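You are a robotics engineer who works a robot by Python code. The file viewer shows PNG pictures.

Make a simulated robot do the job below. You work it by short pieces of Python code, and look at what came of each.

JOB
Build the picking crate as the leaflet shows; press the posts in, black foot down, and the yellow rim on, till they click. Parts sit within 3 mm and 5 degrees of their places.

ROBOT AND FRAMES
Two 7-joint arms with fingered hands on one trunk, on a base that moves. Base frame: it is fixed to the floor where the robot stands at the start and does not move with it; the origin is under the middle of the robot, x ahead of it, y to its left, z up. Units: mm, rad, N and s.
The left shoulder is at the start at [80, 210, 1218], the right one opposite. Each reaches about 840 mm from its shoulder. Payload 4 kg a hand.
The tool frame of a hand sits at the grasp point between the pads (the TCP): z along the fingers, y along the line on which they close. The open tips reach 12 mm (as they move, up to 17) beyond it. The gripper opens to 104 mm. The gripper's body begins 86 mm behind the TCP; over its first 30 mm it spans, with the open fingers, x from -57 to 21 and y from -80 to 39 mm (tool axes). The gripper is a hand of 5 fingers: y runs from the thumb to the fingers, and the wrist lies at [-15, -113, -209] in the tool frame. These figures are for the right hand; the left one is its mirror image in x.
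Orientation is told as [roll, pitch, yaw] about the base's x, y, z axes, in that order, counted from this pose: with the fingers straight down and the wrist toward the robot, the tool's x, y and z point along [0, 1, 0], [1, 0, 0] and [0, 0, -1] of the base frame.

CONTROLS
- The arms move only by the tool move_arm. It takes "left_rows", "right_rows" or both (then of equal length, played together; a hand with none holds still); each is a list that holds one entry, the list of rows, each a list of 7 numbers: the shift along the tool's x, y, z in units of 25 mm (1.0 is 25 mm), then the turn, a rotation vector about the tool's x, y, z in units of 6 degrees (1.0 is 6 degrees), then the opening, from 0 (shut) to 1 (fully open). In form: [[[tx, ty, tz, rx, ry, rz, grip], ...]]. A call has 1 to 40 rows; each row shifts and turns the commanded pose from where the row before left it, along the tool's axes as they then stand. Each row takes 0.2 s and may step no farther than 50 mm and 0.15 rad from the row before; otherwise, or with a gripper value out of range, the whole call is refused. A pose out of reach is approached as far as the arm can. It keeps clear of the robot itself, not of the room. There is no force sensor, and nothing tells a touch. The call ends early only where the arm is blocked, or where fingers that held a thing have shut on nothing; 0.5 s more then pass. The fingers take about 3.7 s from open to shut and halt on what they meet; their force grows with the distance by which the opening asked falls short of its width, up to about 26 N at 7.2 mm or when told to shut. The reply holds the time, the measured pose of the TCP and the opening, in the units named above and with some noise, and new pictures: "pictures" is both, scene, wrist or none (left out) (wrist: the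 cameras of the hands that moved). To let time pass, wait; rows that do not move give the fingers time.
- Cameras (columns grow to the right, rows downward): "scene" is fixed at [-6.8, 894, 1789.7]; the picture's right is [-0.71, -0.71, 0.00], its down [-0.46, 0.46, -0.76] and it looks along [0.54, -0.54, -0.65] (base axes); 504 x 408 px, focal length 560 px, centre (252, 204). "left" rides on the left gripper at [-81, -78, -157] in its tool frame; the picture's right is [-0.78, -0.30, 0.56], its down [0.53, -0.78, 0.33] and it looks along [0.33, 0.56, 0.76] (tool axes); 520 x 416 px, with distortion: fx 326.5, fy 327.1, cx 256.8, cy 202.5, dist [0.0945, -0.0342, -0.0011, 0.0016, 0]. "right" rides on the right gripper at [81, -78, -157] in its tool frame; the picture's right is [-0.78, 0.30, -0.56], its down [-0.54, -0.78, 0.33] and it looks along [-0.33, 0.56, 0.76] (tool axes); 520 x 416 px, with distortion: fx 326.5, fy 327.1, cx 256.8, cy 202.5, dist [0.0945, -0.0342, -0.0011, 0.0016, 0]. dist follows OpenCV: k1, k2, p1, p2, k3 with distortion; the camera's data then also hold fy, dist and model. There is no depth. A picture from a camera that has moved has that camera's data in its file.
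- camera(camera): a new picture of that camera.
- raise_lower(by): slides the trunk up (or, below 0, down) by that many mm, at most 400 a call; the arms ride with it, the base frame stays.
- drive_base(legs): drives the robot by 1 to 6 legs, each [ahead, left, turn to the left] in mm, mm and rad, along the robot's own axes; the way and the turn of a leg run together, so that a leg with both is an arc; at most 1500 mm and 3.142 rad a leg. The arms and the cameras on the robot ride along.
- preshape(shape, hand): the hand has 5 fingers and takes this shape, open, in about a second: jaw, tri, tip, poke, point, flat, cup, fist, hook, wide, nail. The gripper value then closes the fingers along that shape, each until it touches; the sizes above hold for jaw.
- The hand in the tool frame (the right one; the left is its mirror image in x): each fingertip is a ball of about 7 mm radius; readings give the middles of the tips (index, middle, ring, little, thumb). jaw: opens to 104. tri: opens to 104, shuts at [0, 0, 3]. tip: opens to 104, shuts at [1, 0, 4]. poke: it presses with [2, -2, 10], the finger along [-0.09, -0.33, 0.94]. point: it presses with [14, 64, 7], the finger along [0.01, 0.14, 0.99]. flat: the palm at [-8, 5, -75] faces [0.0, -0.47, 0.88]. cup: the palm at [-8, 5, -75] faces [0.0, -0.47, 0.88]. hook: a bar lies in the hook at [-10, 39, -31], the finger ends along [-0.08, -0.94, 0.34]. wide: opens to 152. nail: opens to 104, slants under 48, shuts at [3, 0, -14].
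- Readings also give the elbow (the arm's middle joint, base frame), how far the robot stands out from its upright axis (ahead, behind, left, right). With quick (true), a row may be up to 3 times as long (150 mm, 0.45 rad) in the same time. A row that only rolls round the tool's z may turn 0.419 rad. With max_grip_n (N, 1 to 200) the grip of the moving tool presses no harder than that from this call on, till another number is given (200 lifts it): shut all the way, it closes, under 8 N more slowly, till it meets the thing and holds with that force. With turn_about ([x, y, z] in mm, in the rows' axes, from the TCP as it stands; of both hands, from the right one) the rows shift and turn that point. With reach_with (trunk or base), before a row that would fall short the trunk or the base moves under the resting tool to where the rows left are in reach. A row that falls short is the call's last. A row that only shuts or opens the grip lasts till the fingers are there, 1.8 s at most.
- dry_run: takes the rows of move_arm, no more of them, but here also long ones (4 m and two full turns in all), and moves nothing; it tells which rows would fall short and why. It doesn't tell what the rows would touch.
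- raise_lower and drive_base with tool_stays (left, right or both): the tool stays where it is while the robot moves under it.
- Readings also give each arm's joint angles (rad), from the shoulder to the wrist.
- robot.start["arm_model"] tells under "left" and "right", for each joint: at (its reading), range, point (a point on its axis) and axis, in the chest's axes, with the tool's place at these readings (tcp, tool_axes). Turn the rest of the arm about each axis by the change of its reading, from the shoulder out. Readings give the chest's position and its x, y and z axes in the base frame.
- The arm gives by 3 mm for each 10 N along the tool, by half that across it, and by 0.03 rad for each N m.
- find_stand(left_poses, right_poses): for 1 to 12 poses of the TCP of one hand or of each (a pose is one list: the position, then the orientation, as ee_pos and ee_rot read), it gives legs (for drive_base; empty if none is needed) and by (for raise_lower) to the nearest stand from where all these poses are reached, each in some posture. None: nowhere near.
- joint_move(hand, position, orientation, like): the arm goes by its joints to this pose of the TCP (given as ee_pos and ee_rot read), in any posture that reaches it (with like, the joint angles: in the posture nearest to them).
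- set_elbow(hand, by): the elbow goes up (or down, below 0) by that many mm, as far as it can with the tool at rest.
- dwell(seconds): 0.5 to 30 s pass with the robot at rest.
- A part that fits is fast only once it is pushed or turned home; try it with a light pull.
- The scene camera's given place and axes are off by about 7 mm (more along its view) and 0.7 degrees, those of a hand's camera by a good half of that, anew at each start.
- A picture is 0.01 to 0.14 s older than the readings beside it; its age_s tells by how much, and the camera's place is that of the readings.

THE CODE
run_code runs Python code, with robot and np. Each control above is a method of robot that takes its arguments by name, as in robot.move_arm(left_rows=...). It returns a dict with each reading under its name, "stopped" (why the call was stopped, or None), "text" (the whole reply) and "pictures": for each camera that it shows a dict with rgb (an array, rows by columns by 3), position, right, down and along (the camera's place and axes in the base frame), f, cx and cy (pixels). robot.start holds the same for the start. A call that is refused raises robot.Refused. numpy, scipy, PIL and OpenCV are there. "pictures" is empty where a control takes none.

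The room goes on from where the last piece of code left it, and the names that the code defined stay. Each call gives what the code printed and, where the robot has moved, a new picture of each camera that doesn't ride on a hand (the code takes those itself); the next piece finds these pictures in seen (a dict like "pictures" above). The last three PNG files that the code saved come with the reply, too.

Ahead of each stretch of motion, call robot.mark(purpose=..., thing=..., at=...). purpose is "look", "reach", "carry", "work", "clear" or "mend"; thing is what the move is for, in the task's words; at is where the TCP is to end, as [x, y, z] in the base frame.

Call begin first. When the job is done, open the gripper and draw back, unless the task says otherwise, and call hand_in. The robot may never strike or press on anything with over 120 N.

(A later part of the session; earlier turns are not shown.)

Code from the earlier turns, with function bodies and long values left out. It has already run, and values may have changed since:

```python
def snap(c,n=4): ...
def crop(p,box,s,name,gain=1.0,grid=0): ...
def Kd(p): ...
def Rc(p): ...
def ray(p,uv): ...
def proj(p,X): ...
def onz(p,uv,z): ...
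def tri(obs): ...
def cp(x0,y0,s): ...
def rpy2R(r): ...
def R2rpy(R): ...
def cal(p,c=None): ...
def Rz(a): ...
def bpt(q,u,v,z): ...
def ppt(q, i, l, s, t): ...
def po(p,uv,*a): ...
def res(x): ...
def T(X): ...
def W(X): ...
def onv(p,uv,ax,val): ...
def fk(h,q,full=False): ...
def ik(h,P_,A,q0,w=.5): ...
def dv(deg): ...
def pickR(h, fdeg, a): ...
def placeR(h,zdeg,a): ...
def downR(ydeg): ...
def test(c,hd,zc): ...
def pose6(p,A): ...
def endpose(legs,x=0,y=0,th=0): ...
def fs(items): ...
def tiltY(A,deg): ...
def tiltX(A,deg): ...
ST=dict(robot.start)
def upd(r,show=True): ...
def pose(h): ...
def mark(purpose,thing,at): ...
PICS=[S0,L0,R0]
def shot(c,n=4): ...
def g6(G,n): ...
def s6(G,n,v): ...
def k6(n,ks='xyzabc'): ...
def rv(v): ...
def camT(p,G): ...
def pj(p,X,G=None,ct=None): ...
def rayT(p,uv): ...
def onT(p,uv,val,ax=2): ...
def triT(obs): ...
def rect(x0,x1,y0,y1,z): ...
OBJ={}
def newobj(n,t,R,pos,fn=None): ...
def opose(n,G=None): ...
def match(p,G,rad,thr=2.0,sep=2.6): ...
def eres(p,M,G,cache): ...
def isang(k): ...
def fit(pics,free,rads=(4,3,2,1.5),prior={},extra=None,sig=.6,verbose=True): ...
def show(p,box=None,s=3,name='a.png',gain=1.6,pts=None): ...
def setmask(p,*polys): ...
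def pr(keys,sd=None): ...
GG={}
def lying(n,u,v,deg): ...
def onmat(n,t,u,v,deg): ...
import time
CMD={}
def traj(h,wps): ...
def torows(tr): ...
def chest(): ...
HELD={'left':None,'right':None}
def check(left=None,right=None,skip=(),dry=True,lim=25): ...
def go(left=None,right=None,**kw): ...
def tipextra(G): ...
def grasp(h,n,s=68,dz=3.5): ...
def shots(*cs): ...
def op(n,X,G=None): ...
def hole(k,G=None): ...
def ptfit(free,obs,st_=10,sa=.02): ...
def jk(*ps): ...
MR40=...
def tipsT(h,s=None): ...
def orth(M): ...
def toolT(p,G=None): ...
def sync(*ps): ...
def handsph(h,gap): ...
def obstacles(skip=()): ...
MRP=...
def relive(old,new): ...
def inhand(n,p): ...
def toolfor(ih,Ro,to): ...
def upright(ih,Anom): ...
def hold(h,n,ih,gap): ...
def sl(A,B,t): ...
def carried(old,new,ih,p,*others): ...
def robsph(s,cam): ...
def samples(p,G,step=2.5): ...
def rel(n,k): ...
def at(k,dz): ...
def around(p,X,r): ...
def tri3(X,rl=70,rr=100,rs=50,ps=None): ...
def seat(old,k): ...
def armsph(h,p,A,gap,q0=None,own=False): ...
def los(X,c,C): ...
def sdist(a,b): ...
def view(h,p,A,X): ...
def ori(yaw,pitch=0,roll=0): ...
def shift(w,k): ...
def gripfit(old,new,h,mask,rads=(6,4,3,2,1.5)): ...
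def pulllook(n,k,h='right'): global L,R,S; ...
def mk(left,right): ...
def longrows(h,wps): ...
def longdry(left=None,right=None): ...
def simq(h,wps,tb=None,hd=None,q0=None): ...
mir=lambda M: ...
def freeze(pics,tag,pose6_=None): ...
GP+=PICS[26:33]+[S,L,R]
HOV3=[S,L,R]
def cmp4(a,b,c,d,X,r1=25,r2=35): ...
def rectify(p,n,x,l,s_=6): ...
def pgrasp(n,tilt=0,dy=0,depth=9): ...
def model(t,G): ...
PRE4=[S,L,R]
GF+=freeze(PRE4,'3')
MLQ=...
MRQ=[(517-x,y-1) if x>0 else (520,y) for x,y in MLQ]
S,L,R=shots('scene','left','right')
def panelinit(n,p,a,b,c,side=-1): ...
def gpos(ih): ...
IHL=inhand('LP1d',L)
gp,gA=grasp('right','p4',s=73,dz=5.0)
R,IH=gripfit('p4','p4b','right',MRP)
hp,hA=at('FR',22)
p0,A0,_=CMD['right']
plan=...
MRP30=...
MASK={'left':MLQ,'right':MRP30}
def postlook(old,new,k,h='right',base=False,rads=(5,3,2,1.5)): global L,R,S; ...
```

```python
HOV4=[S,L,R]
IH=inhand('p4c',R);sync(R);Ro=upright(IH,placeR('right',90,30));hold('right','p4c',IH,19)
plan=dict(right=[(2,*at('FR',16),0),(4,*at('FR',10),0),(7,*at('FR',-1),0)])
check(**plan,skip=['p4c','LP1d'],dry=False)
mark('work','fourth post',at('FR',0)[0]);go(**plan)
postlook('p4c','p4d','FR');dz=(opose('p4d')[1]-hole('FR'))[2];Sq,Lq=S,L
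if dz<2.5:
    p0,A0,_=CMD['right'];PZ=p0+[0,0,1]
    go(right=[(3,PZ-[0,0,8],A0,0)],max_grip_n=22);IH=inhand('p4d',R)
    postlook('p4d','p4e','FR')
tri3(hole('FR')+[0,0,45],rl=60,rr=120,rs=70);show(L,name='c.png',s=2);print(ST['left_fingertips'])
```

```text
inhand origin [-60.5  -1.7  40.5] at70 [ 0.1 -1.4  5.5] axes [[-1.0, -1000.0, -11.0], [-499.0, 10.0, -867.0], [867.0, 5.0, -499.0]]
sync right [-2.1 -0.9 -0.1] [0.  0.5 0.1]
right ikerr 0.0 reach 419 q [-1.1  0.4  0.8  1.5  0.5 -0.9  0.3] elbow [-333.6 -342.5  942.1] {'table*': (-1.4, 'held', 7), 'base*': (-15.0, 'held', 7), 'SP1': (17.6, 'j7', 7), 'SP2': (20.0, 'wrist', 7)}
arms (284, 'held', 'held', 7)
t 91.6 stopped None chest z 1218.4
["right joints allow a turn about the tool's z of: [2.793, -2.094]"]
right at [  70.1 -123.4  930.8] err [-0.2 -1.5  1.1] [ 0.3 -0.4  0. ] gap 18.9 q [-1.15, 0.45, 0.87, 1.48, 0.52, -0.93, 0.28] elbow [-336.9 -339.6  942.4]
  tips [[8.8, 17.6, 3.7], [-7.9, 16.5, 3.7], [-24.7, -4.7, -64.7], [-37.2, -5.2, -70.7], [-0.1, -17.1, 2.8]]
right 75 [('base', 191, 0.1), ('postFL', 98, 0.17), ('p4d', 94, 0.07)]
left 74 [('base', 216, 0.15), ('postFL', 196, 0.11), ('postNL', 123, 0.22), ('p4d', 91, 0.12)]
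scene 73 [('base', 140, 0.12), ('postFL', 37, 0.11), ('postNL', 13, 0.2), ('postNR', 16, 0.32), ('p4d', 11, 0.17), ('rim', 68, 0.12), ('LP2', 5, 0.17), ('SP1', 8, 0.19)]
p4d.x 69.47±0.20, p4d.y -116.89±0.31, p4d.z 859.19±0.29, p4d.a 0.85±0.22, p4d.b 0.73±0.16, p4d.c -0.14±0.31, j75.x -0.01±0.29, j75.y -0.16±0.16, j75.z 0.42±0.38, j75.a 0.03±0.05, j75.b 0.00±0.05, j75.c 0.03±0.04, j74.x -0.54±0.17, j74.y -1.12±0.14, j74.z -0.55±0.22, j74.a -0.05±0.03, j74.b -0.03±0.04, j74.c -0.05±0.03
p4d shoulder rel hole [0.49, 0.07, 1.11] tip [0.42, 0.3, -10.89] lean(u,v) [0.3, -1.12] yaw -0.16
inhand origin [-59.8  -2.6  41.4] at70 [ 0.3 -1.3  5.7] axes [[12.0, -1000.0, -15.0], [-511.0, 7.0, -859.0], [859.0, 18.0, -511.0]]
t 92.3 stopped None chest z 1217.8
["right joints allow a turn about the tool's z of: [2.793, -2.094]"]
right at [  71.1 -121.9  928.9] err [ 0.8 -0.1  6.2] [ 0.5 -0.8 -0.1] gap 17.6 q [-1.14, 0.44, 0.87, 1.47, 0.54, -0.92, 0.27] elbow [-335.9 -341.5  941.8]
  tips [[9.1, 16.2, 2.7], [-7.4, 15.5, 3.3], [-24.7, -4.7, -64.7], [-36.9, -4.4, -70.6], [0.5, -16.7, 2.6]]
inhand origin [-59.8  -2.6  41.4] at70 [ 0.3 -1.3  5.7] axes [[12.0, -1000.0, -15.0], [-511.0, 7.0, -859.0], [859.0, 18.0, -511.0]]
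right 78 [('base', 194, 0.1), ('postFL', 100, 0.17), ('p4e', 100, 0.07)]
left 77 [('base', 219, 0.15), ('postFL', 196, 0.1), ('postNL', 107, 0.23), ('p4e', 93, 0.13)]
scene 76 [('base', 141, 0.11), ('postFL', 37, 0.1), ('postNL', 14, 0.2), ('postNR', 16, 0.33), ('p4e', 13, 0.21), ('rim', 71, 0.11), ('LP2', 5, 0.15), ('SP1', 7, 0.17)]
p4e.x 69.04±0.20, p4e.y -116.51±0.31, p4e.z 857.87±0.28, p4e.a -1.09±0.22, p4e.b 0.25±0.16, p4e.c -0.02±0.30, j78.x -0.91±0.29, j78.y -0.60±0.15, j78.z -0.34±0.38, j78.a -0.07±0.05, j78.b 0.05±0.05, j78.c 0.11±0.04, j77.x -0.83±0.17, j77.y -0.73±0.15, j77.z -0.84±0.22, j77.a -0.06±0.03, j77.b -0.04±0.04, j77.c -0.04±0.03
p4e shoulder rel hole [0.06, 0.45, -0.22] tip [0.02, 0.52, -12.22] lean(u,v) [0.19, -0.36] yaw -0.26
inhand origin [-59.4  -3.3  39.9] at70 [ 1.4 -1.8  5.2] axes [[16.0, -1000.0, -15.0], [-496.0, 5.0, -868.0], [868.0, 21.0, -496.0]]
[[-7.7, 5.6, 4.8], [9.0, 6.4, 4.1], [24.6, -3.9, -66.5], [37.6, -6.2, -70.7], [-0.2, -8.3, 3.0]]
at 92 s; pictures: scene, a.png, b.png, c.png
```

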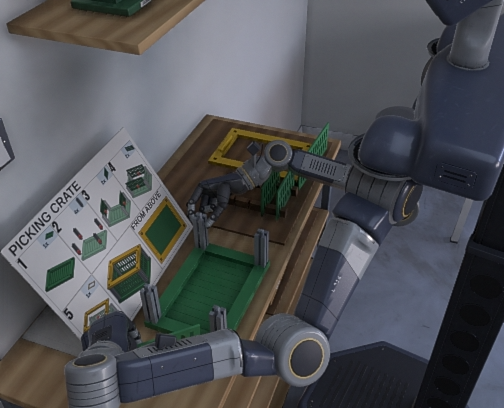

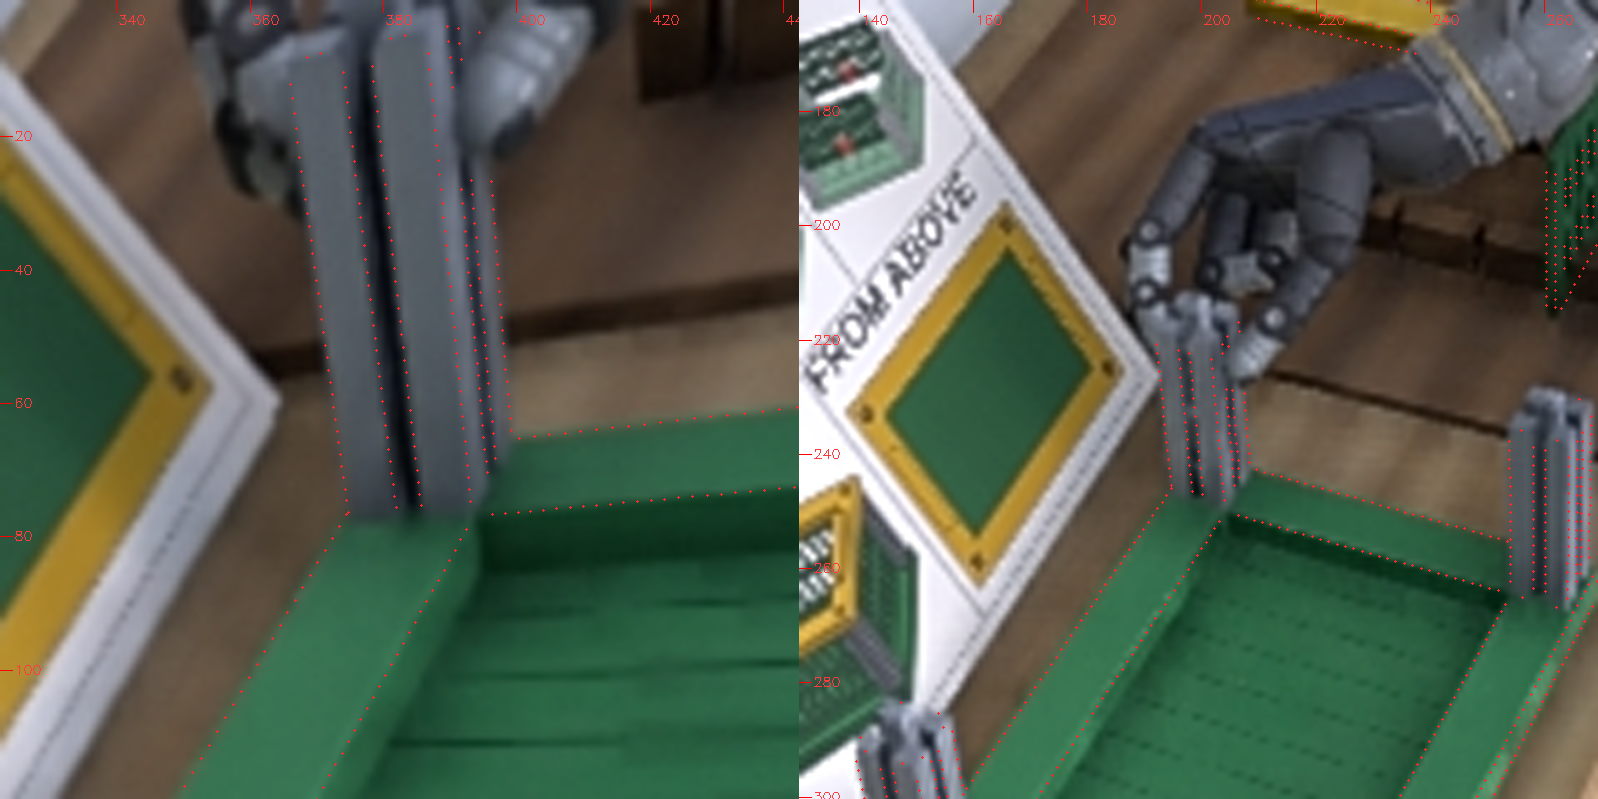

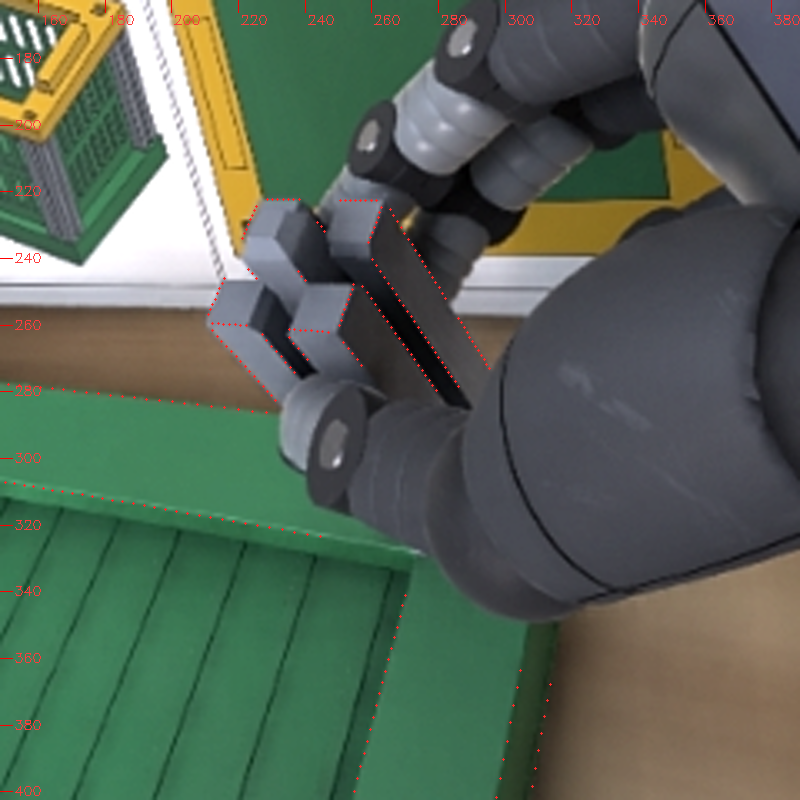

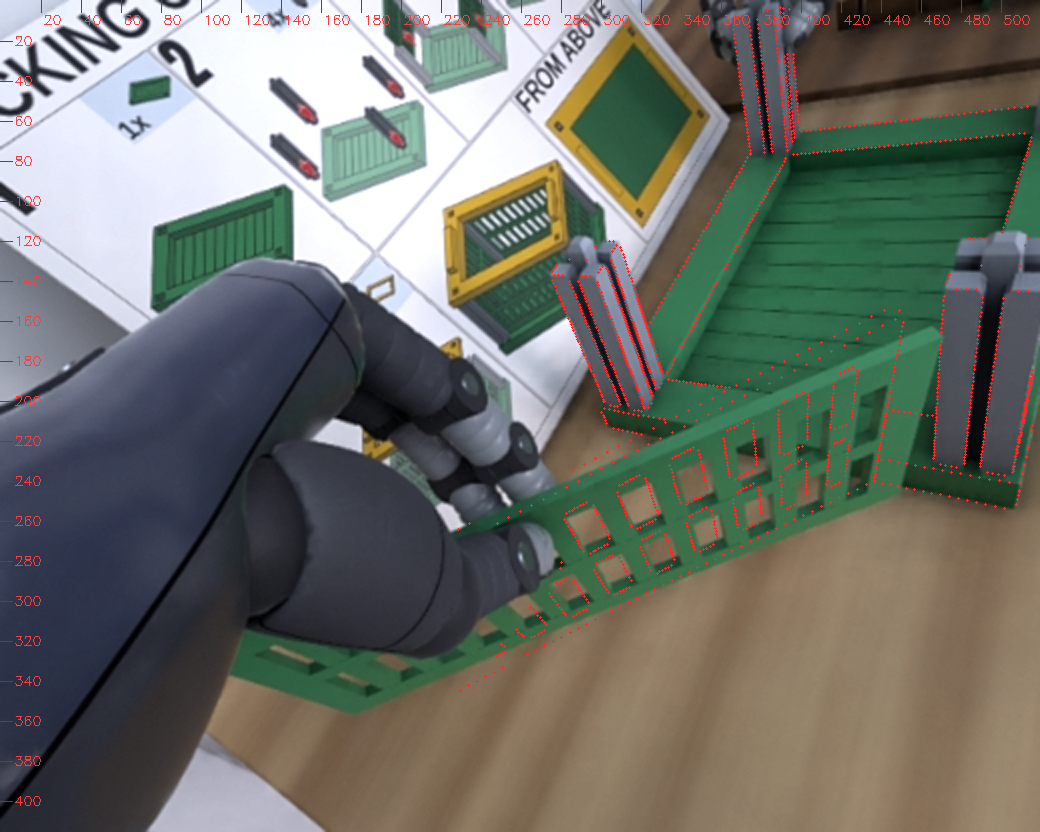

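```python
IH=inhand('p4e',R)
t,A=toolT(L);IHL=inhand('LP1c',PICS[65]);newobj('LP1d','lp',A@IHL[0],t+A@IHL[1])
L['skip']=[];fit([L],k6('LP1d'),rads=(5,3,2,1.5));IHL=inhand('LP1d',L);print(gpos(IHL));hold('left','LP1d',IHL,2)
go(right=[(2,PZ+[0,0,3],A0,0)],max_grip_n=12)
pulllook('p4e','FR')
cmp4(Sq,S,Lq,L,hole('FR'))
```

```text
inhand origin [-59.4  -3.3  39.9] at70 [ 1.4 -1.8  5.2] axes [[16.0, -1000.0, -15.0], [-496.0, 5.0, -868.0], [868.0, 21.0, -496.0]]
inhand origin [11.4 -4.3 82.8] at70 [-7.   0.3 15.4] axes [[24.0, 998.0, 63.0], [965.0, -7.0, -264.0], [-263.0, 67.0, -963.0]]
left 77 [('base', 235, 0.15), ('postFL', 196, 0.1), ('postNL', 104, 0.23), ('p4e', 93, 0.13), ('LP1d', 377, 0.12)]
inhand origin [13.8 -5.9 82.4] at70 [-5.9 -0.4 15.5] axes [[17.0, 997.0, 76.0], [959.0, 6.0, -282.0], [-281.0, 78.0, -956.0]]
[-0.4  9.  79.8]
t 93.2 stopped None chest z 1217.5
["right joints allow a turn about the tool's z of: [2.793, -2.269]"]
right at [  71.2 -122.   932.3] err [ 0.9 -0.2 -1.4] [-0.  -0.3  0.1] gap 17.3 q [-1.15, 0.45, 0.87, 1.49, 0.52, -0.94, 0.29] elbow [-336.6 -338.8  943.5]
  tips [[9.1, 16.2, 2.7], [-7.7, 15.8, 3.6], [-24.7, -4.7, -64.7], [-36.9, -4.4, -70.6], [-0.1, -19.0, 3.0]]
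right 81 [('base', 201, 0.12), ('postFL', 92, 0.19), ('tp', 93, 0.08)]
left 80 [('base', 231, 0.19), ('postFL', 195, 0.11), ('postNL', 107, 0.12), ('tp', 94, 0.13), ('LP1d', 380, 0.21)]
scene 79 [('base', 135, 0.24), ('postFL', 37, 0.34), ('postNL', 13, 0.48), ('postNR', 15, 0.35), ('tp', 12, 0.44), ('rim', 66, 0.12), ('LP1d', 2, 0.33), ('LP2', 4, 0.21), ('SP1', 8, 0.16)]
tp.x 68.76±0.25, tp.y -116.20±0.34, tp.z 861.50±0.35, tp.a 0.22±0.22, tp.b -1.50±0.16, tp.c 0.27±0.31, base.x -6.80±0.14, base.y -1.84±0.14, base.z 860.09±0.22, base.a 0.02±0.04, base.b -0.95±0.05, base.c 0.31±0.04, j80.x -2.33±0.17, j80.y -0.22±0.16, j80.z -0.51±0.16, j80.a -0.07±0.03, j80.b -0.14±0.04, j80.c -0.04±0.03, j81.x -0.49±0.33, j81.y 1.25±0.20, j81.z 0.19±0.41, j81.a -0.00±0.06, j81.b -0.07±0.06, j81.c 0.12±0.04
base corner moved [-0.3  0.6  3.2] post rel corner [0.  0.2 0.2]
tp shoulder rel hole [0.04, 0.19, 0.2] tip [0.02, 0.21, -11.8] lean(u,v) [0.07, -0.12] yaw -0.3
at 93 s; pictures: scene, a.png
```

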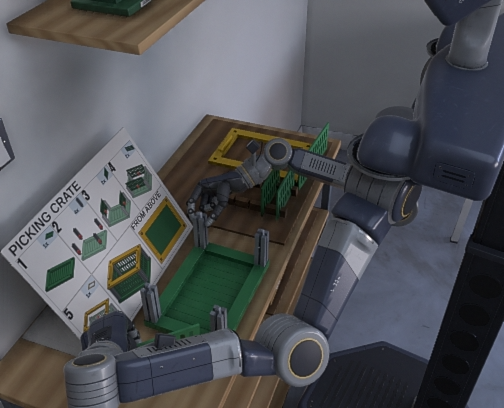

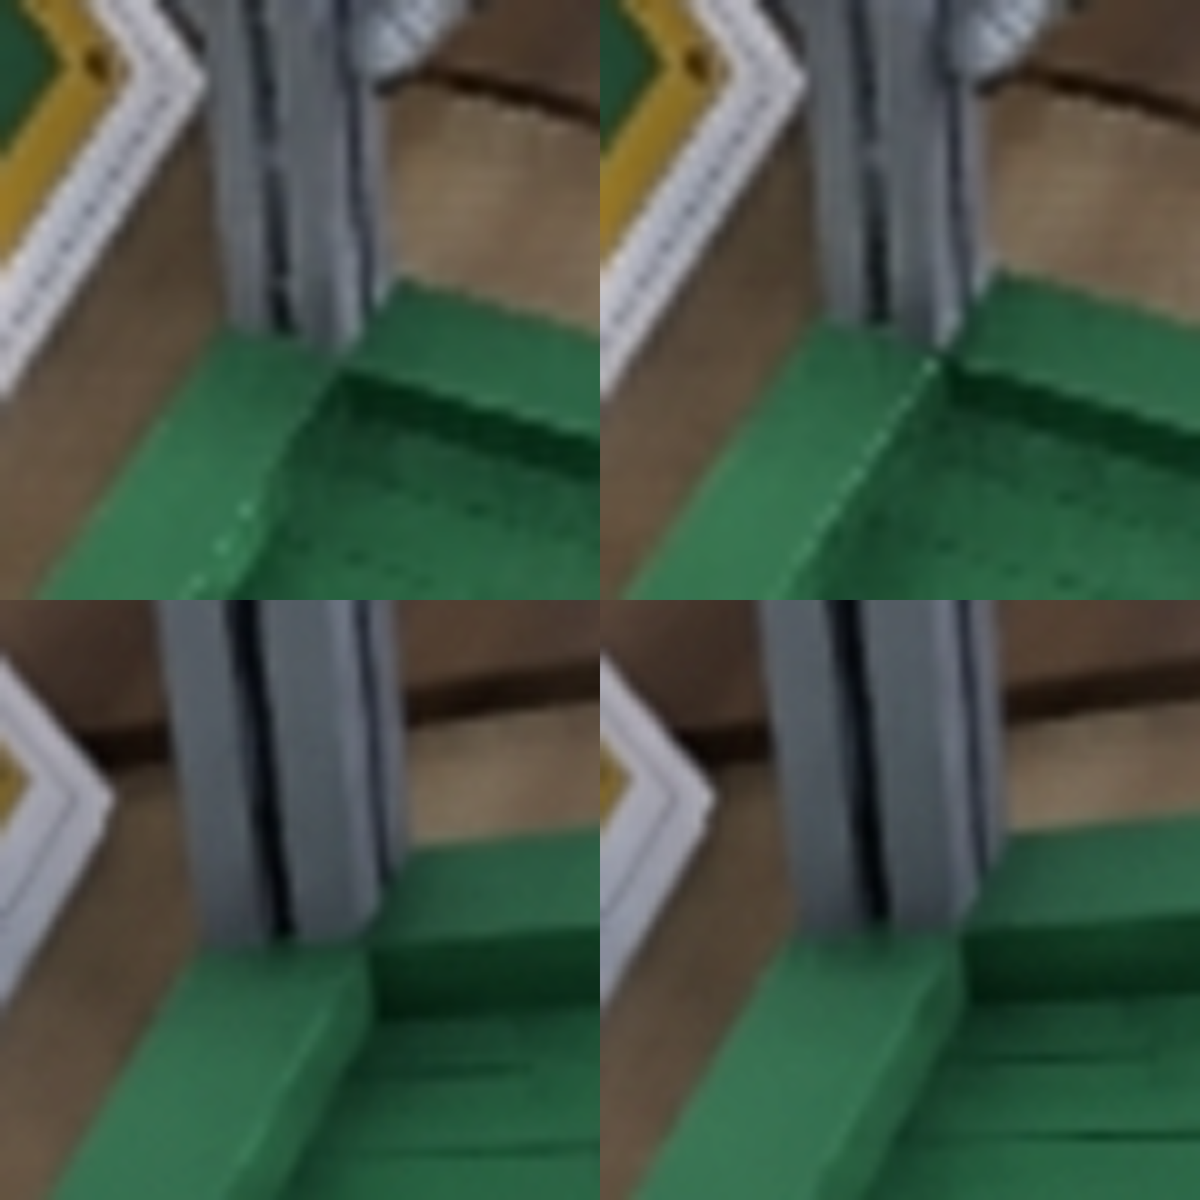

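```python
seat('p4e','FR');HELD['right']=None;AT=5
gp,gA=pgrasp('SP1',-12,7.6,9);print(gp,gA)
plan=dict(right=[(1,PZ,A0,0),(2,PZ,A0,.38),(4,PZ+[0,-25,28],A0,.38),(11,[15,-280,1005],sl(A0,gA,.75),.25),(15,gp+[0,0,32],gA,.2)])
check(**plan,lim=50,skip=['LP1d'])
pA=Rz(np.pi/2)@gA;pp=np.array([-14,113,1040.])
ext=[(18,gp,gA,.2),(21,gp+[0,0,40],gA,0),(25,gp+[15,20,125],sl(gA,pA,.1),0),(32,[-5,-50,1075],sl(gA,pA,.7),0),(38,pp+[0,0,10],pA,0),(44,pp-[0,0,100],pA,0)]
[print(x) for x in simq('right',plan['right']+ext)[-7:]];longdry(right=plan['right']+ext)
```

```text
[ -18.  -333.8  933.8] [[-0.   1.   0. ]
 [ 1.   0.  -0.2]
 [-0.2  0.  -1. ]]
right ikerr 0.0 reach 417 q [-1.1  0.5  0.5  2.  -0.6 -1.8 -0. ] elbow [-321.2 -344.4  942.6] {'leaflet': (32.0, 'finger', 2), 'base': (40.2, 'finger', 1), 'SP1': (18.6, 'j7', 2), 'SP2': (21.0, 'wrist', 1), 'postFR': (-8.3, 'thumb', 1), 'table': (48.6, 'finger', 1)}
arms (293, 'held', 'thumb', 2)
every row is in reach
right fingertips at the last pose, as now bent (base frame): [[768.0, 83.0, 960.0], [775.0, 67.0, 963.0], [757.0, 57.0, 1034.0], [760.0, 47.0, 1041.0], [740.0, 61.0, 962.0]]
(15, [-1.06, 0.47, 0.5, 1.99, -0.62, -1.76, -0.01], np.float64(0.0), [-321.0, -344.0, 943.0])
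(18, [-1.11, 0.38, 0.56, 1.96, -0.58, -1.66, 0.05], np.float64(0.0), [-342.0, -362.0, 933.0])
(21, [-1.12, 0.52, 0.58, 1.99, -0.66, -1.76, -0.06], np.float64(0.0), [-321.0, -329.0, 949.0])
(25, [-1.15, 0.89, 0.65, 1.94, -0.82, -1.84, -0.43], np.float64(0.0), [-278.0, -251.0, 1017.0])
(32, [-1.37, 1.19, 0.74, 1.38, -0.54, -1.63, -0.8], np.float64(0.0), [-309.0, -185.0, 1092.0])
(38, [-1.23, 1.43, 0.72, 0.56, -0.37, -1.29, -0.94], np.float64(0.0), [-263.0, -178.0, 1161.0])
(44, [-1.23, 1.25, 0.76, 0.53, -0.31, -1.1, -1.01], np.float64(0.0), [-270.0, -192.0, 1109.0])
every row is in reach
right fingertips at the last pose, as now bent (base frame): [[575.0, 494.0, 934.0], [590.0, 501.0, 937.0], [600.0, 484.0, 1008.0], [610.0, 487.0, 1016.0], [597.0, 467.0, 936.0]]
at 93 s; pictures: scene
```

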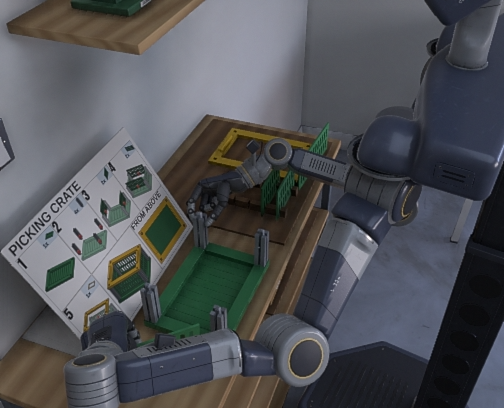

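```python
mark('clear','fourth post',plan['right'][2][1]);go(right=plan['right'][:3])
mark('reach','first short panel',gp);go(right=shift(plan['right'],4))
GF+=freeze(HOV3,'2b',g6(GG,'base2'))+k6('p3c')+freeze(HOV4,'4')+k6('p4c')
S,L,R=shots('scene','left','right');setmask(L,MLQ);setmask(R,MR40,MRP,MRQ)
for q in(S,L,R):q['skip']=['LP1d']
fr=jk(L,R)+k6('base','xyc');sd=fit([S,L,R],fr,rads=(5,4,3,2,1.5));pr(fr,sd);sync(R)
show(L,name='a.png',s=2);show(R,name='b.png',pts=tipsT('right'));
```

```text
t 95.4 stopped None chest z 1217.6
["right joints allow a turn about the tool's z of: [3.142, -2.793]"]
right at [  68.4 -147.4  958.2] err [-1.9 -0.5 -0.5] [-0.  -0.3  0. ] gap 38.5 q [-1.1, 0.45, 0.87, 1.58, 0.51, -1.05, 0.32] elbow [-332.4 -338.3  940.9]
  tips [[9.4, 26.6, 4.0], [-8.4, 26.8, 4.2], [-25.3, -5.2, -55.8], [-35.6, -8.8, -62.5], [-0.3, -28.0, 3.1]]
t 98.8 stopped None chest z 1217.5
["right joints allow a turn about the tool's z of: [3.142, -0.873]"]
right at [ -17.  -335.3  965. ] err [ 0.9 -1.5 -0.8] [ 0.2 -0.2 -0.1] gap 22.2 q [-0.94, 0.44, 0.36, 2.0, -0.57, -1.78, 0.04] elbow [-314.5 -364.1  940.3]
  tips [[8.0, 16.8, 4.0], [-8.6, 17.6, 3.7], [-25.2, -6.4, -56.1], [-36.2, -8.3, -62.0], [0.7, -19.1, 3.4]]
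scene 82 [('base', 147, 0.09), ('postFL', 37, 0.09), ('postNL', 14, 0.17), ('postNR', 15, 0.21), ('postFR', 12, 0.17), ('rim', 99, 0.12), ('LP2', 18, 0.06), ('SP1', 11, 0.26), ('SP2', 1, 0.43)]
left 83 [('base', 233, 0.18), ('postFL', 197, 0.11), ('postNL', 110, 0.29), ('postFR', 101, 0.15)]
right 84 [('rim', 38, 0.12), ('LP2', 58, 0.5), ('SP1', 298, 0.14), ('SP2', 365, 0.12)]
j83.x -0.60±0.35, j83.y -0.97±0.23, j83.z -0.76±0.22, j83.a -0.05±0.03, j83.b -0.06±0.04, j83.c -0.06±0.06, j84.x -0.45±0.11, j84.y -0.26±0.13, j84.z 1.76±0.18, j84.a 0.03±0.03, j84.b -0.03±0.03, j84.c -0.06±0.02, base.x -5.66±0.15, base.y -2.82±0.18, base.c 0.11±0.06
sync right [ 1.5 -0.7 -0.8] [ 0.1 -0.3 -0.1]
at 99 s; pictures: scene, a.png, b.png
```

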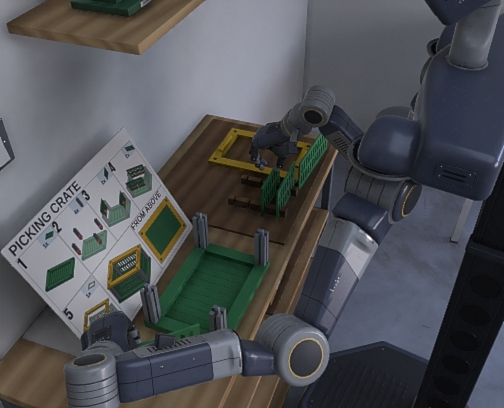

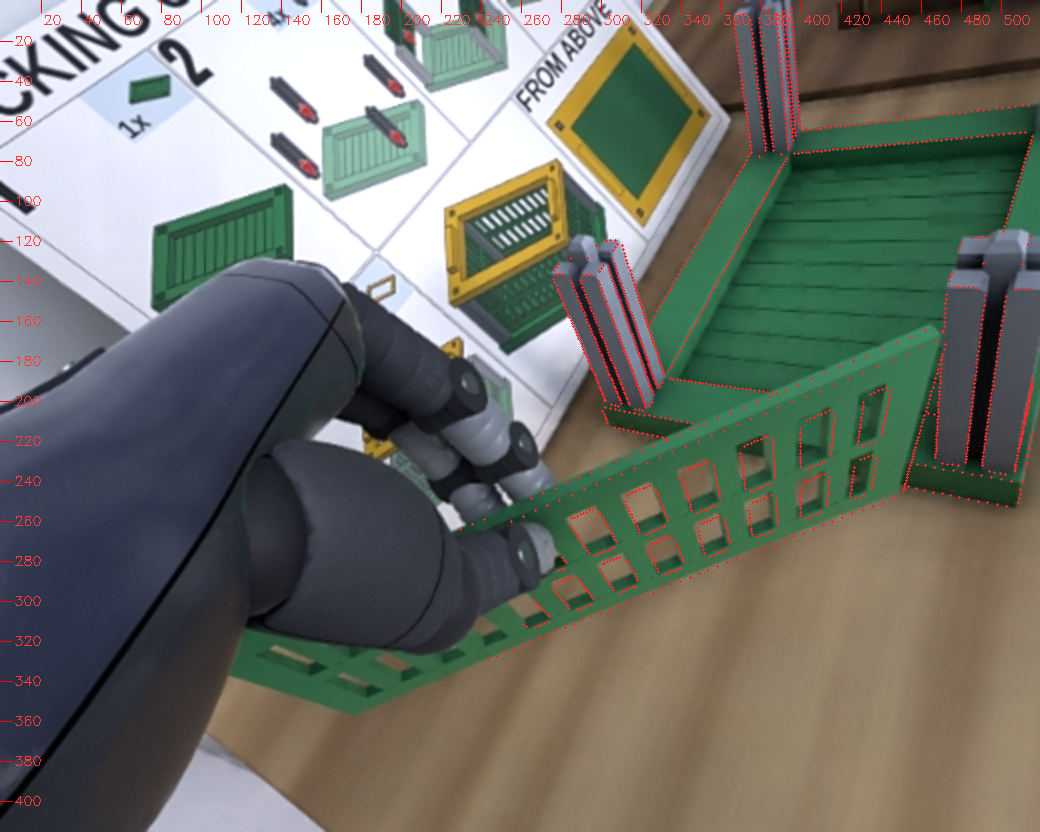

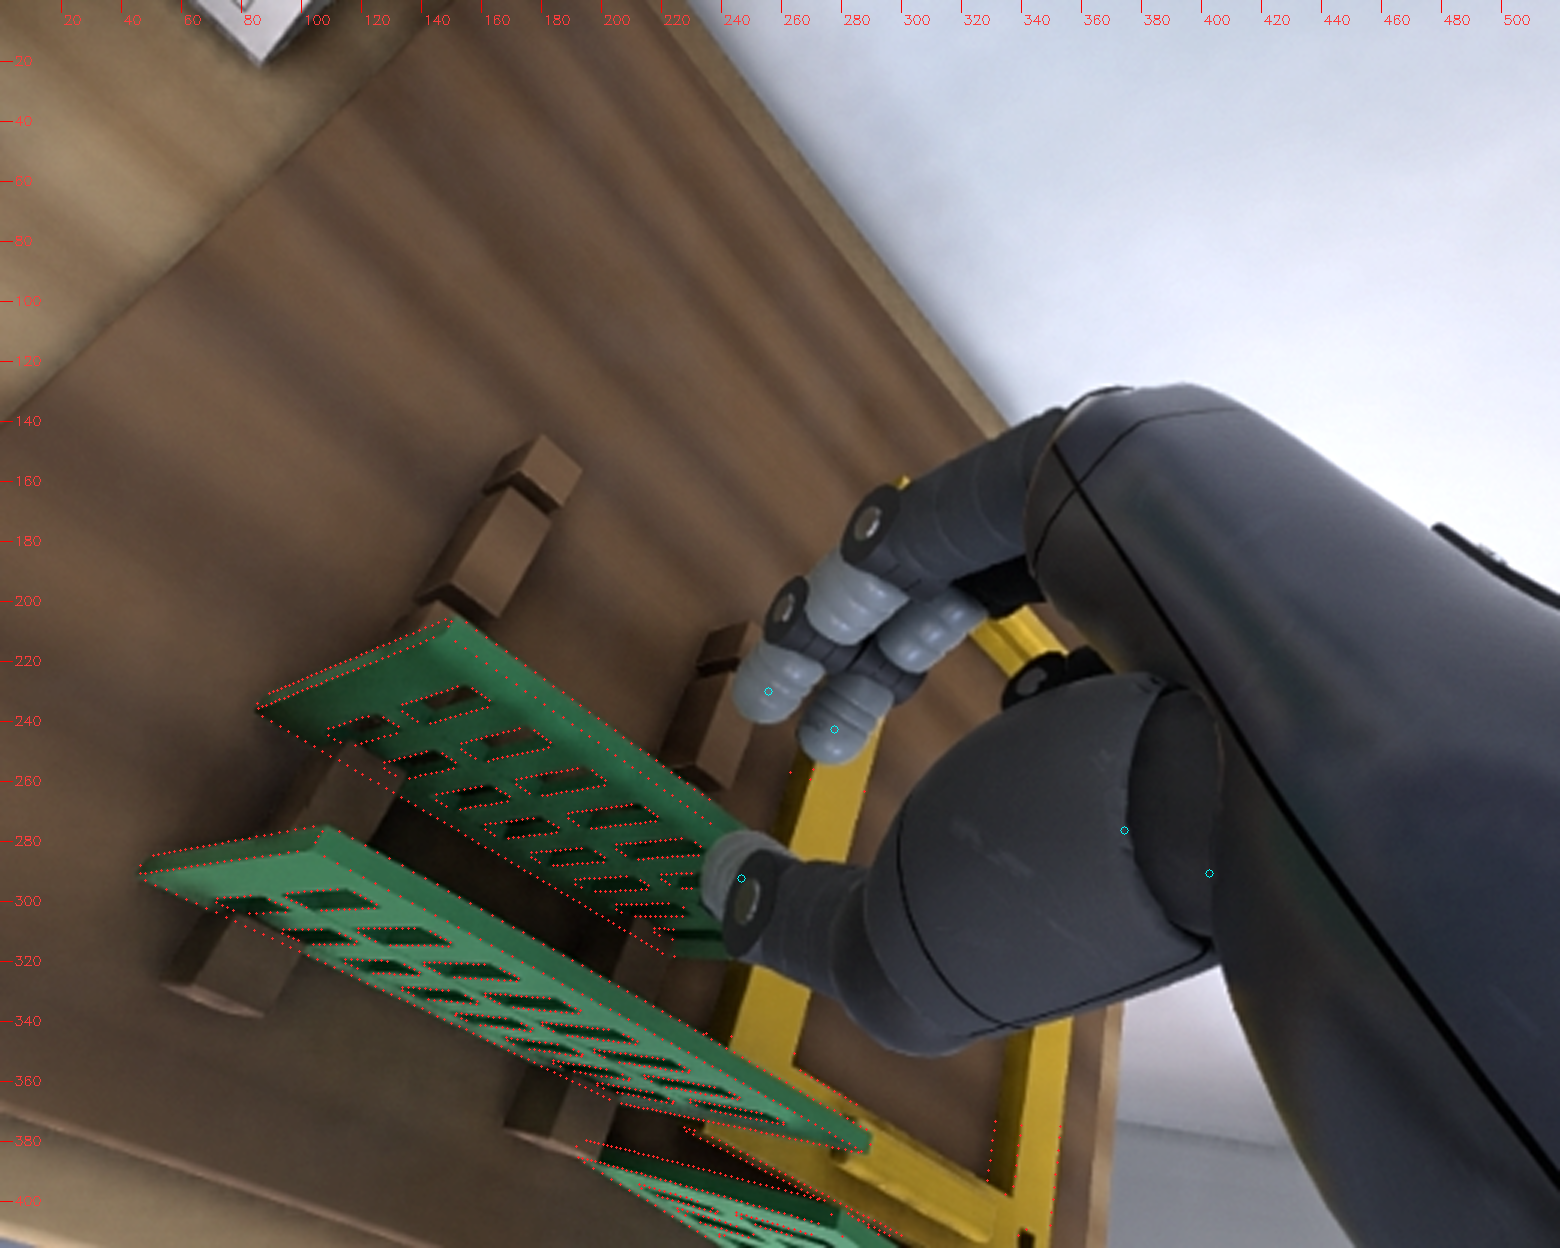

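```python
GF+=freeze([S,L,R],'5');GP+=HOV3+PRE4+HOV4+[S,L,R];GF=list(dict.fromkeys(GF+'sb bw sm sz sc'.split()))
t0=time.time();sd=fit(GP,GF+jk(*GP),rads=(3,2,1.5),verbose=False);print(time.time()-t0);pr([k for k in GF if k[:2] not in('p1','p2','p3','p4')],sd);s6(GG,'base',g6(GG,'base5'));sync(R)
def pgrasp(n,tilt=0,dy=0,depth=9,pitch=3.5):
    R_,t_=opose(n);A=R_@rv([0,-np.radians(pitch),0])@tiltY(downR(0),tilt);return t_+R_@[0,dy,GG['ph']-depth]-A@[0,0,3.5],A
gp,gA=pgrasp('SP1',-12,7.6,9)
plan=dict(right=[(2,gp+[0,0,12],gA,.18),(4,gp,gA,.15),(5,gp,gA,0)])
check(**plan,dry=False,skip=['LP1d'])
go(**plan,max_grip_n=12)
R,IH=gripfit('SP1','SP1b','right',MRQ,rads=(5,3,2,1.5));print(gpos(IH));show(R,name='b.png');
```

```text
25.314587593078613
scene.x 2.44±0.87, scene.y -3.64±0.73, scene.z 8.58±0.98, scene.a -0.08±0.03, scene.b -0.13±0.04, scene.c 0.52±0.04, left.x 1.00±0.33, left.y 1.33±0.30, left.z 5.73±0.39, left.a 0.21±0.03, left.b 0.23±0.04, left.c -0.50±0.03, right.x -3.16±0.23, right.y 1.61±0.23, right.z 6.27±0.29, right.a -0.35±0.03, right.b -0.21±0.03, right.c -0.07±0.03, base0.x -3.60±0.27, base0.y -1.30±0.23, base0.z 857.93±0.12, base0.c -0.12±0.03, rim.x 75.32±0.31, rim.y -521.69±0.34, rim.c 91.28±0.05, LP1.x 220.65±0.31, LP1.y -483.55±0.32, LP1.c 1.25±0.04, LP2.x -78.85±0.32, LP2.y -514.59±0.37, LP2.c -3.65±0.07, SP1.x -18.12±0.26, SP1.y -341.80±0.23, SP1.c 1.27±0.04, SP2.x -58.14±0.27, SP2.y -342.65±0.24, SP2.c 1.21±0.04, pw 12.06±0.01, pL 91.38±0.09, pg 2.45±0.01, pf 7.05±0.05, pfl 11.97±0.07, pc 4.56±0.04, hu 74.95±0.05, hv 114.94±0.08, bm 14.78±0.03, bmi 12.10±0.03, bh 7.27±0.04, bd 17.29±0.05, rm 15.16±0.07, rmi 11.78±0.06, rh 5.12±0.09, rd 11.60±0.11, spl 68.39±0.06, ph 90.04±0.10, pd 2.03±0.01, zm 849.21±0.12, pcl 8.00±15.00, base1.x -4.38±0.28, base1.y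 -0.21±0.26, base1.c -0.11±0.05, base2.x -4.65±0.29, base2.y -0.00±0.26, base2.c 0.04±0.05, lpl 108.43±0.12, LP1.b -0.01±0.05, SP1.b -0.01±0.04, SP2.b -0.02±0.03, base3.x -5.77±0.29, base3.y -1.79±0.27, base3.c 0.08±0.04, base2b.x -4.68±0.29, base2b.y -0.01±0.27, base2b.c 0.07±0.06, base4.x -5.78±0.30, base4.y -1.79±0.29, base4.c 0.10±0.06, base5.x -5.38±0.31, base5.y -2.42±0.30, base5.c 0.09±0.07, sb 23.07±0.04, bw 3.93±0.01, sm 12.10±0.03, sz 12.05±0.05, sc 4.14±0.06
sync right [ 0.1  0.2 -0. ] [-0. -0. -0.]
right ikerr 0.0 reach 294 q [-1.   0.3  0.4  2.  -0.6 -1.6  0.1] elbow [-347.6 -385.5  926. ] {'SP1': (-2.5, 'finger', 5), 'SP2': (3.8, 'thumb', 4)}
arms (294, 'arm', 'cam', 2)
t 101.5 stopped None chest z 1217.5
["right joints allow a turn about the tool's z of: [3.142, -1.222]"]
right at [ -20.9 -333.1  933.6] err [-2.4  0.4 -0.1] [-0.  0. -0.] gap 0.2 q [-0.97, 0.29, 0.35, 2.01, -0.54, -1.64, 0.16] elbow [-346.8 -394.5  923.2]
  tips [[8.3, 6.6, 4.2], [-8.1, 7.5, 4.0], [-25.1, -7.5, -61.3], [-36.2, -8.1, -66.6], [-0.9, -7.3, 2.6]]
right 85 [('rim', 34, 0.16), ('LP2', 65, 0.1), ('SP2', 550, 0.11)]
right 85 [('rim', 34, 0.16), ('LP2', 65, 0.1), ('SP1b', 336, 0.11), ('SP2', 546, 0.11)]
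SP1b.x -17.98±0.15, SP1b.y -341.76±0.24, SP1b.z 849.30±0.37, SP1b.a 0.07±0.10, SP1b.b -0.83±0.09, SP1b.c -0.53±0.10, j85.x -1.27±0.14, j85.y 0.13±0.11, j85.z 0.17±0.22, j85.a 0.12±0.04, j85.b -0.00±0.03, j85.c 0.00±0.03
sync right [-0.3 -0.1 -0.1] [ 0.2 -0.1  0. ]
inhand origin [ 9.2 -4.6 84. ] at70 [-5.1 -1.3 15.6] axes [[1.0, 999.0, 49.0], [979.0, 9.0, -205.0], [-205.0, 48.0, -978.0]]
[ 0.7  7.5 80.8]
at 101 s; pictures: scene, b.png
```

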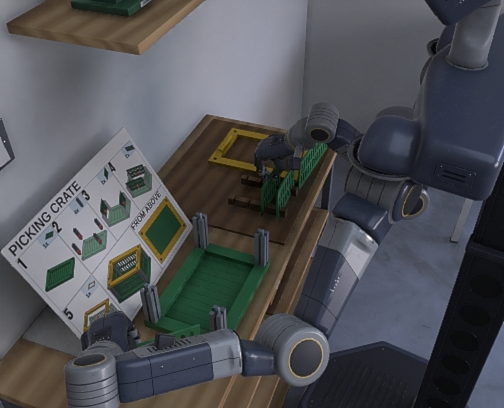

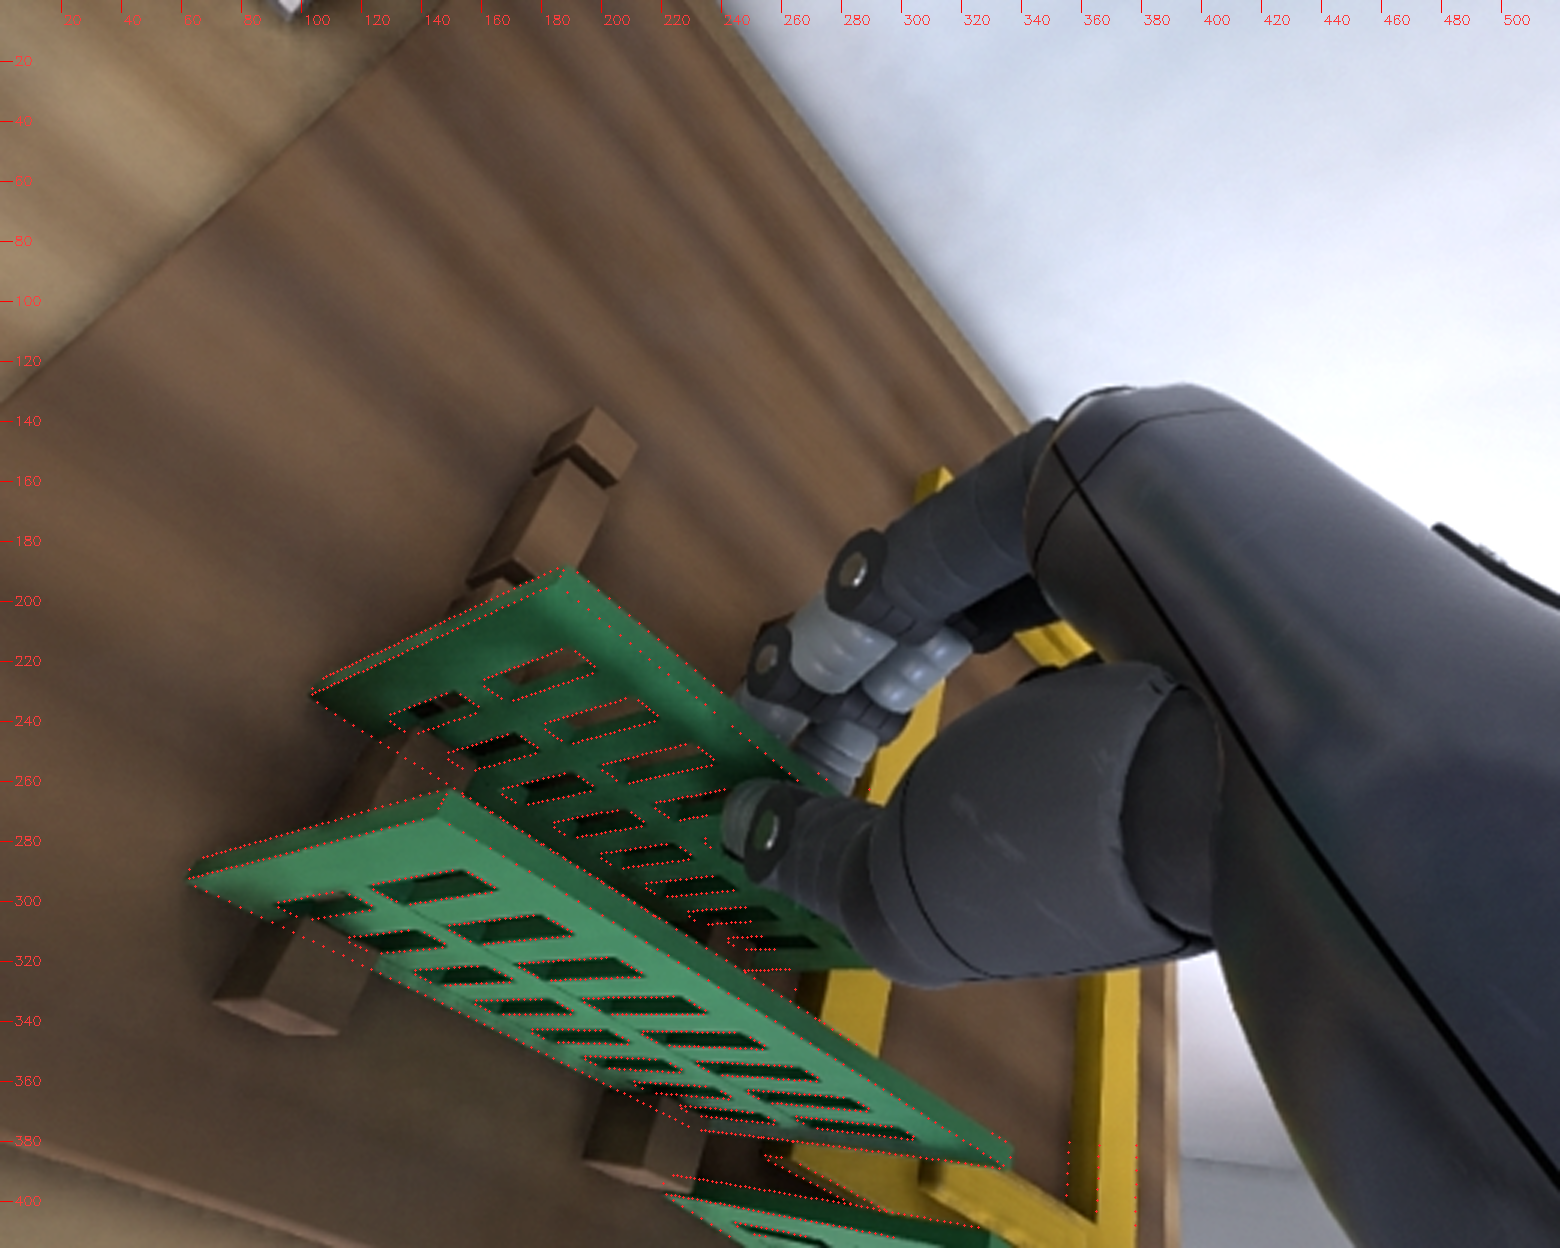

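```python
def slot(k,G=None):
    G=G or GG;Rb,tb=opose('base',G)
    return {'L':(Rb@Rz(np.pi/2),tb+Rb@[0,G['hv'],0]),'R':(Rb@Rz(np.pi/2),tb+Rb@[0,-G['hv'],0]),'F':(Rb,tb+Rb@[G['hu'],0,0]),'N':(Rb,tb+Rb@[-G['hu'],0,0])}[k]
def pat(k,dz,ih=None): Rs,ts=slot(k);return toolfor(ih or IH,Rs,ts+[0,0,dz])
def prel(n,k):
    Rs,ts=slot(k);l=GG[OBJ[n]['t']+'l'];X=(op(n,[[0,l,0],[0,-l,0],[0,0,0],[0,0,90]])-ts)@Rs-[[0,l,0],[0,-l,0],[0,0,0],[0,0,90]]
    print(n,'(across,along,up) +end',X[0].round(2).tolist(),'-end',X[1].round(2).tolist(),'top mid',X[3].round(2).tolist());return X
hold('right','SP1b',IH,2);hp,hA=pat('L',104);p0,A0,_=CMD['right']
plan=dict(right=[(3,p0+[0,0,35],A0,0),(7,p0+[18,25,135],sl(A0,hA,.1),0),(14,[-5,-55,1075],sl(A0,hA,.7),0),(20,hp+[0,-3,14],hA,0),(22,hp,hA,0)])
check(**plan,skip=['LP1d','SP1b'],lim=45)
```

```text
right ikerr 0.0 reach 558 q [-1.2  1.4  0.6  0.6 -0.2 -1.3 -0.9] elbow [-257.1 -187.7 1137.8] {'table*': (5.7, 'held', 0), 'mat*': (0.0, 'held', 0), 'rack*': (-2.0, 'held', 0), 'rim*': (23.5, 'held', 1), 'SP2*': (34.3, 'held', 0), 'SP2': (8.6, 'thumb', 0), 'postFR*': (35.9, 'held', 13), 'postNL*': (5.7, 'held', 22), 'postFL*': (5.7, 'held', 22)}
arms (55, 'held', 'held', 22)
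every row is in reach
right fingertips at the last pose, as now bent (base frame): [[577.0, 487.0, 1039.0], [591.0, 493.0, 1042.0], [601.0, 479.0, 1109.0], [611.0, 481.0, 1116.0], [589.0, 477.0, 1041.0]]
at 101 s; pictures: scene
```

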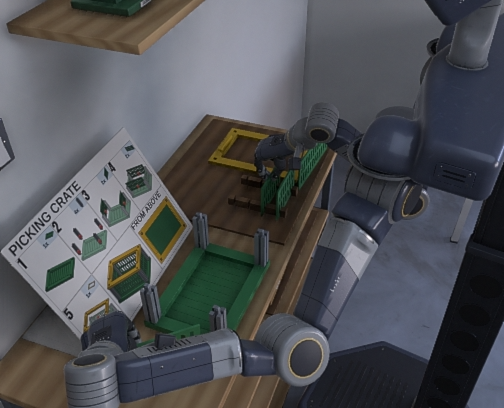

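```python
mark('carry','first short panel',pat('L',0)[0]);go(**plan)
MASK={'left':MLQ,'right':MRQ};SKIP=['LP1d']
def panlook(old,new,k,h='right',rads=(5,3,2,1.5),base=False,again=False):
    global S,L,R
    if not again:
        S,L,R=shots('scene','left','right');carried(old,new,IH,R if h=='right' else L,S,L,R)
        for q in(S,L,R):q['skip']=list(SKIP)
        setmask(L,MASK['left']);setmask(R,MASK['right'])
    own=R if h=='right' else L
    fit([own],k6(new)+jk(own),rads=rads,verbose=False)
    fr=k6(new)+jk(R,L)+(k6('base','xyc') if base else []);sd=fit([R,L,S],fr,rads=(3,2,1.5));pr(fr,sd);X=prel(new,k);print('grip',gpos(inhand(new,own)));return X
panlook('SP1b','SP1c','L');show(L,(220,0,520,240),5,'a.png');show(R,(30,150,360,400),4.5,'b.png');
```

```text
t 107.0 stopped None chest z 1219.0
["right joints allow a turn about the tool's z of: [1.571, -0.349]"]
right at [ -15.1  114.8 1044.7] err [-1.3  1.8 -1.6] [-0.6 -0.1  0.1] gap 0.2 q [-1.11, 1.3, 0.2, 0.66, 0.12, -1.31, -0.79] elbow [-227.  -210.7 1122. ]
  tips [[8.3, 6.6, 4.2], [-8.1, 7.5, 4.0], [-25.0, -3.9, -66.0], [-37.3, -5.4, -71.5], [-0.9, -7.3, 2.6]]
right 88 [('base', 130, 0.19), ('postFL', 108, 0.15), ('postNL', 93, 0.11), ('SP1c', 391, 0.11)]
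left 87 [('base', 141, 0.24), ('postFL', 195, 0.08), ('postNL', 105, 0.27), ('SP1c', 369, 0.21)]
scene 86 [('base', 111, 0.08), ('postFL', 35, 0.1), ('postNL', 12, 0.11), ('postNR', 15, 0.34), ('postFR', 3, 0.37), ('rim', 13, 0.58), ('LP2', 6, 0.05), ('SP1c', 84, 0.29)]
SP1c.x -8.00±0.07, SP1c.y 111.10±0.07, SP1c.z 960.68±0.12, SP1c.a -0.82±0.06, SP1c.b -0.33±0.06, SP1c.c -0.57±0.05, j88.x -0.18±0.18, j88.y 0.73±0.24, j88.z 0.49±0.21, j88.a 0.00±0.04, j88.b -0.05±0.04, j88.c 0.12±0.04, j87.x -0.66±0.17, j87.y -0.43±0.19, j87.z -0.07±0.23, j87.a -0.09±0.04, j87.b -0.04±0.04, j87.c -0.02±0.03
SP1c (across,along,up) +end [-0.77, 2.43, 102.28] -end [-2.08, 2.44, 102.91] top mid [0.6, 2.83, 102.57]
inhand origin [ 9.1 -6.  83.6] at70 [-5.  -1.7 15.2] axes [[-8.0, 998.0, 65.0], [980.0, 21.0, -200.0], [-201.0, 62.0, -978.0]]
grip [ 0.9  7.2 80.5]
at 107 s; pictures: scene, a.png, b.png
```

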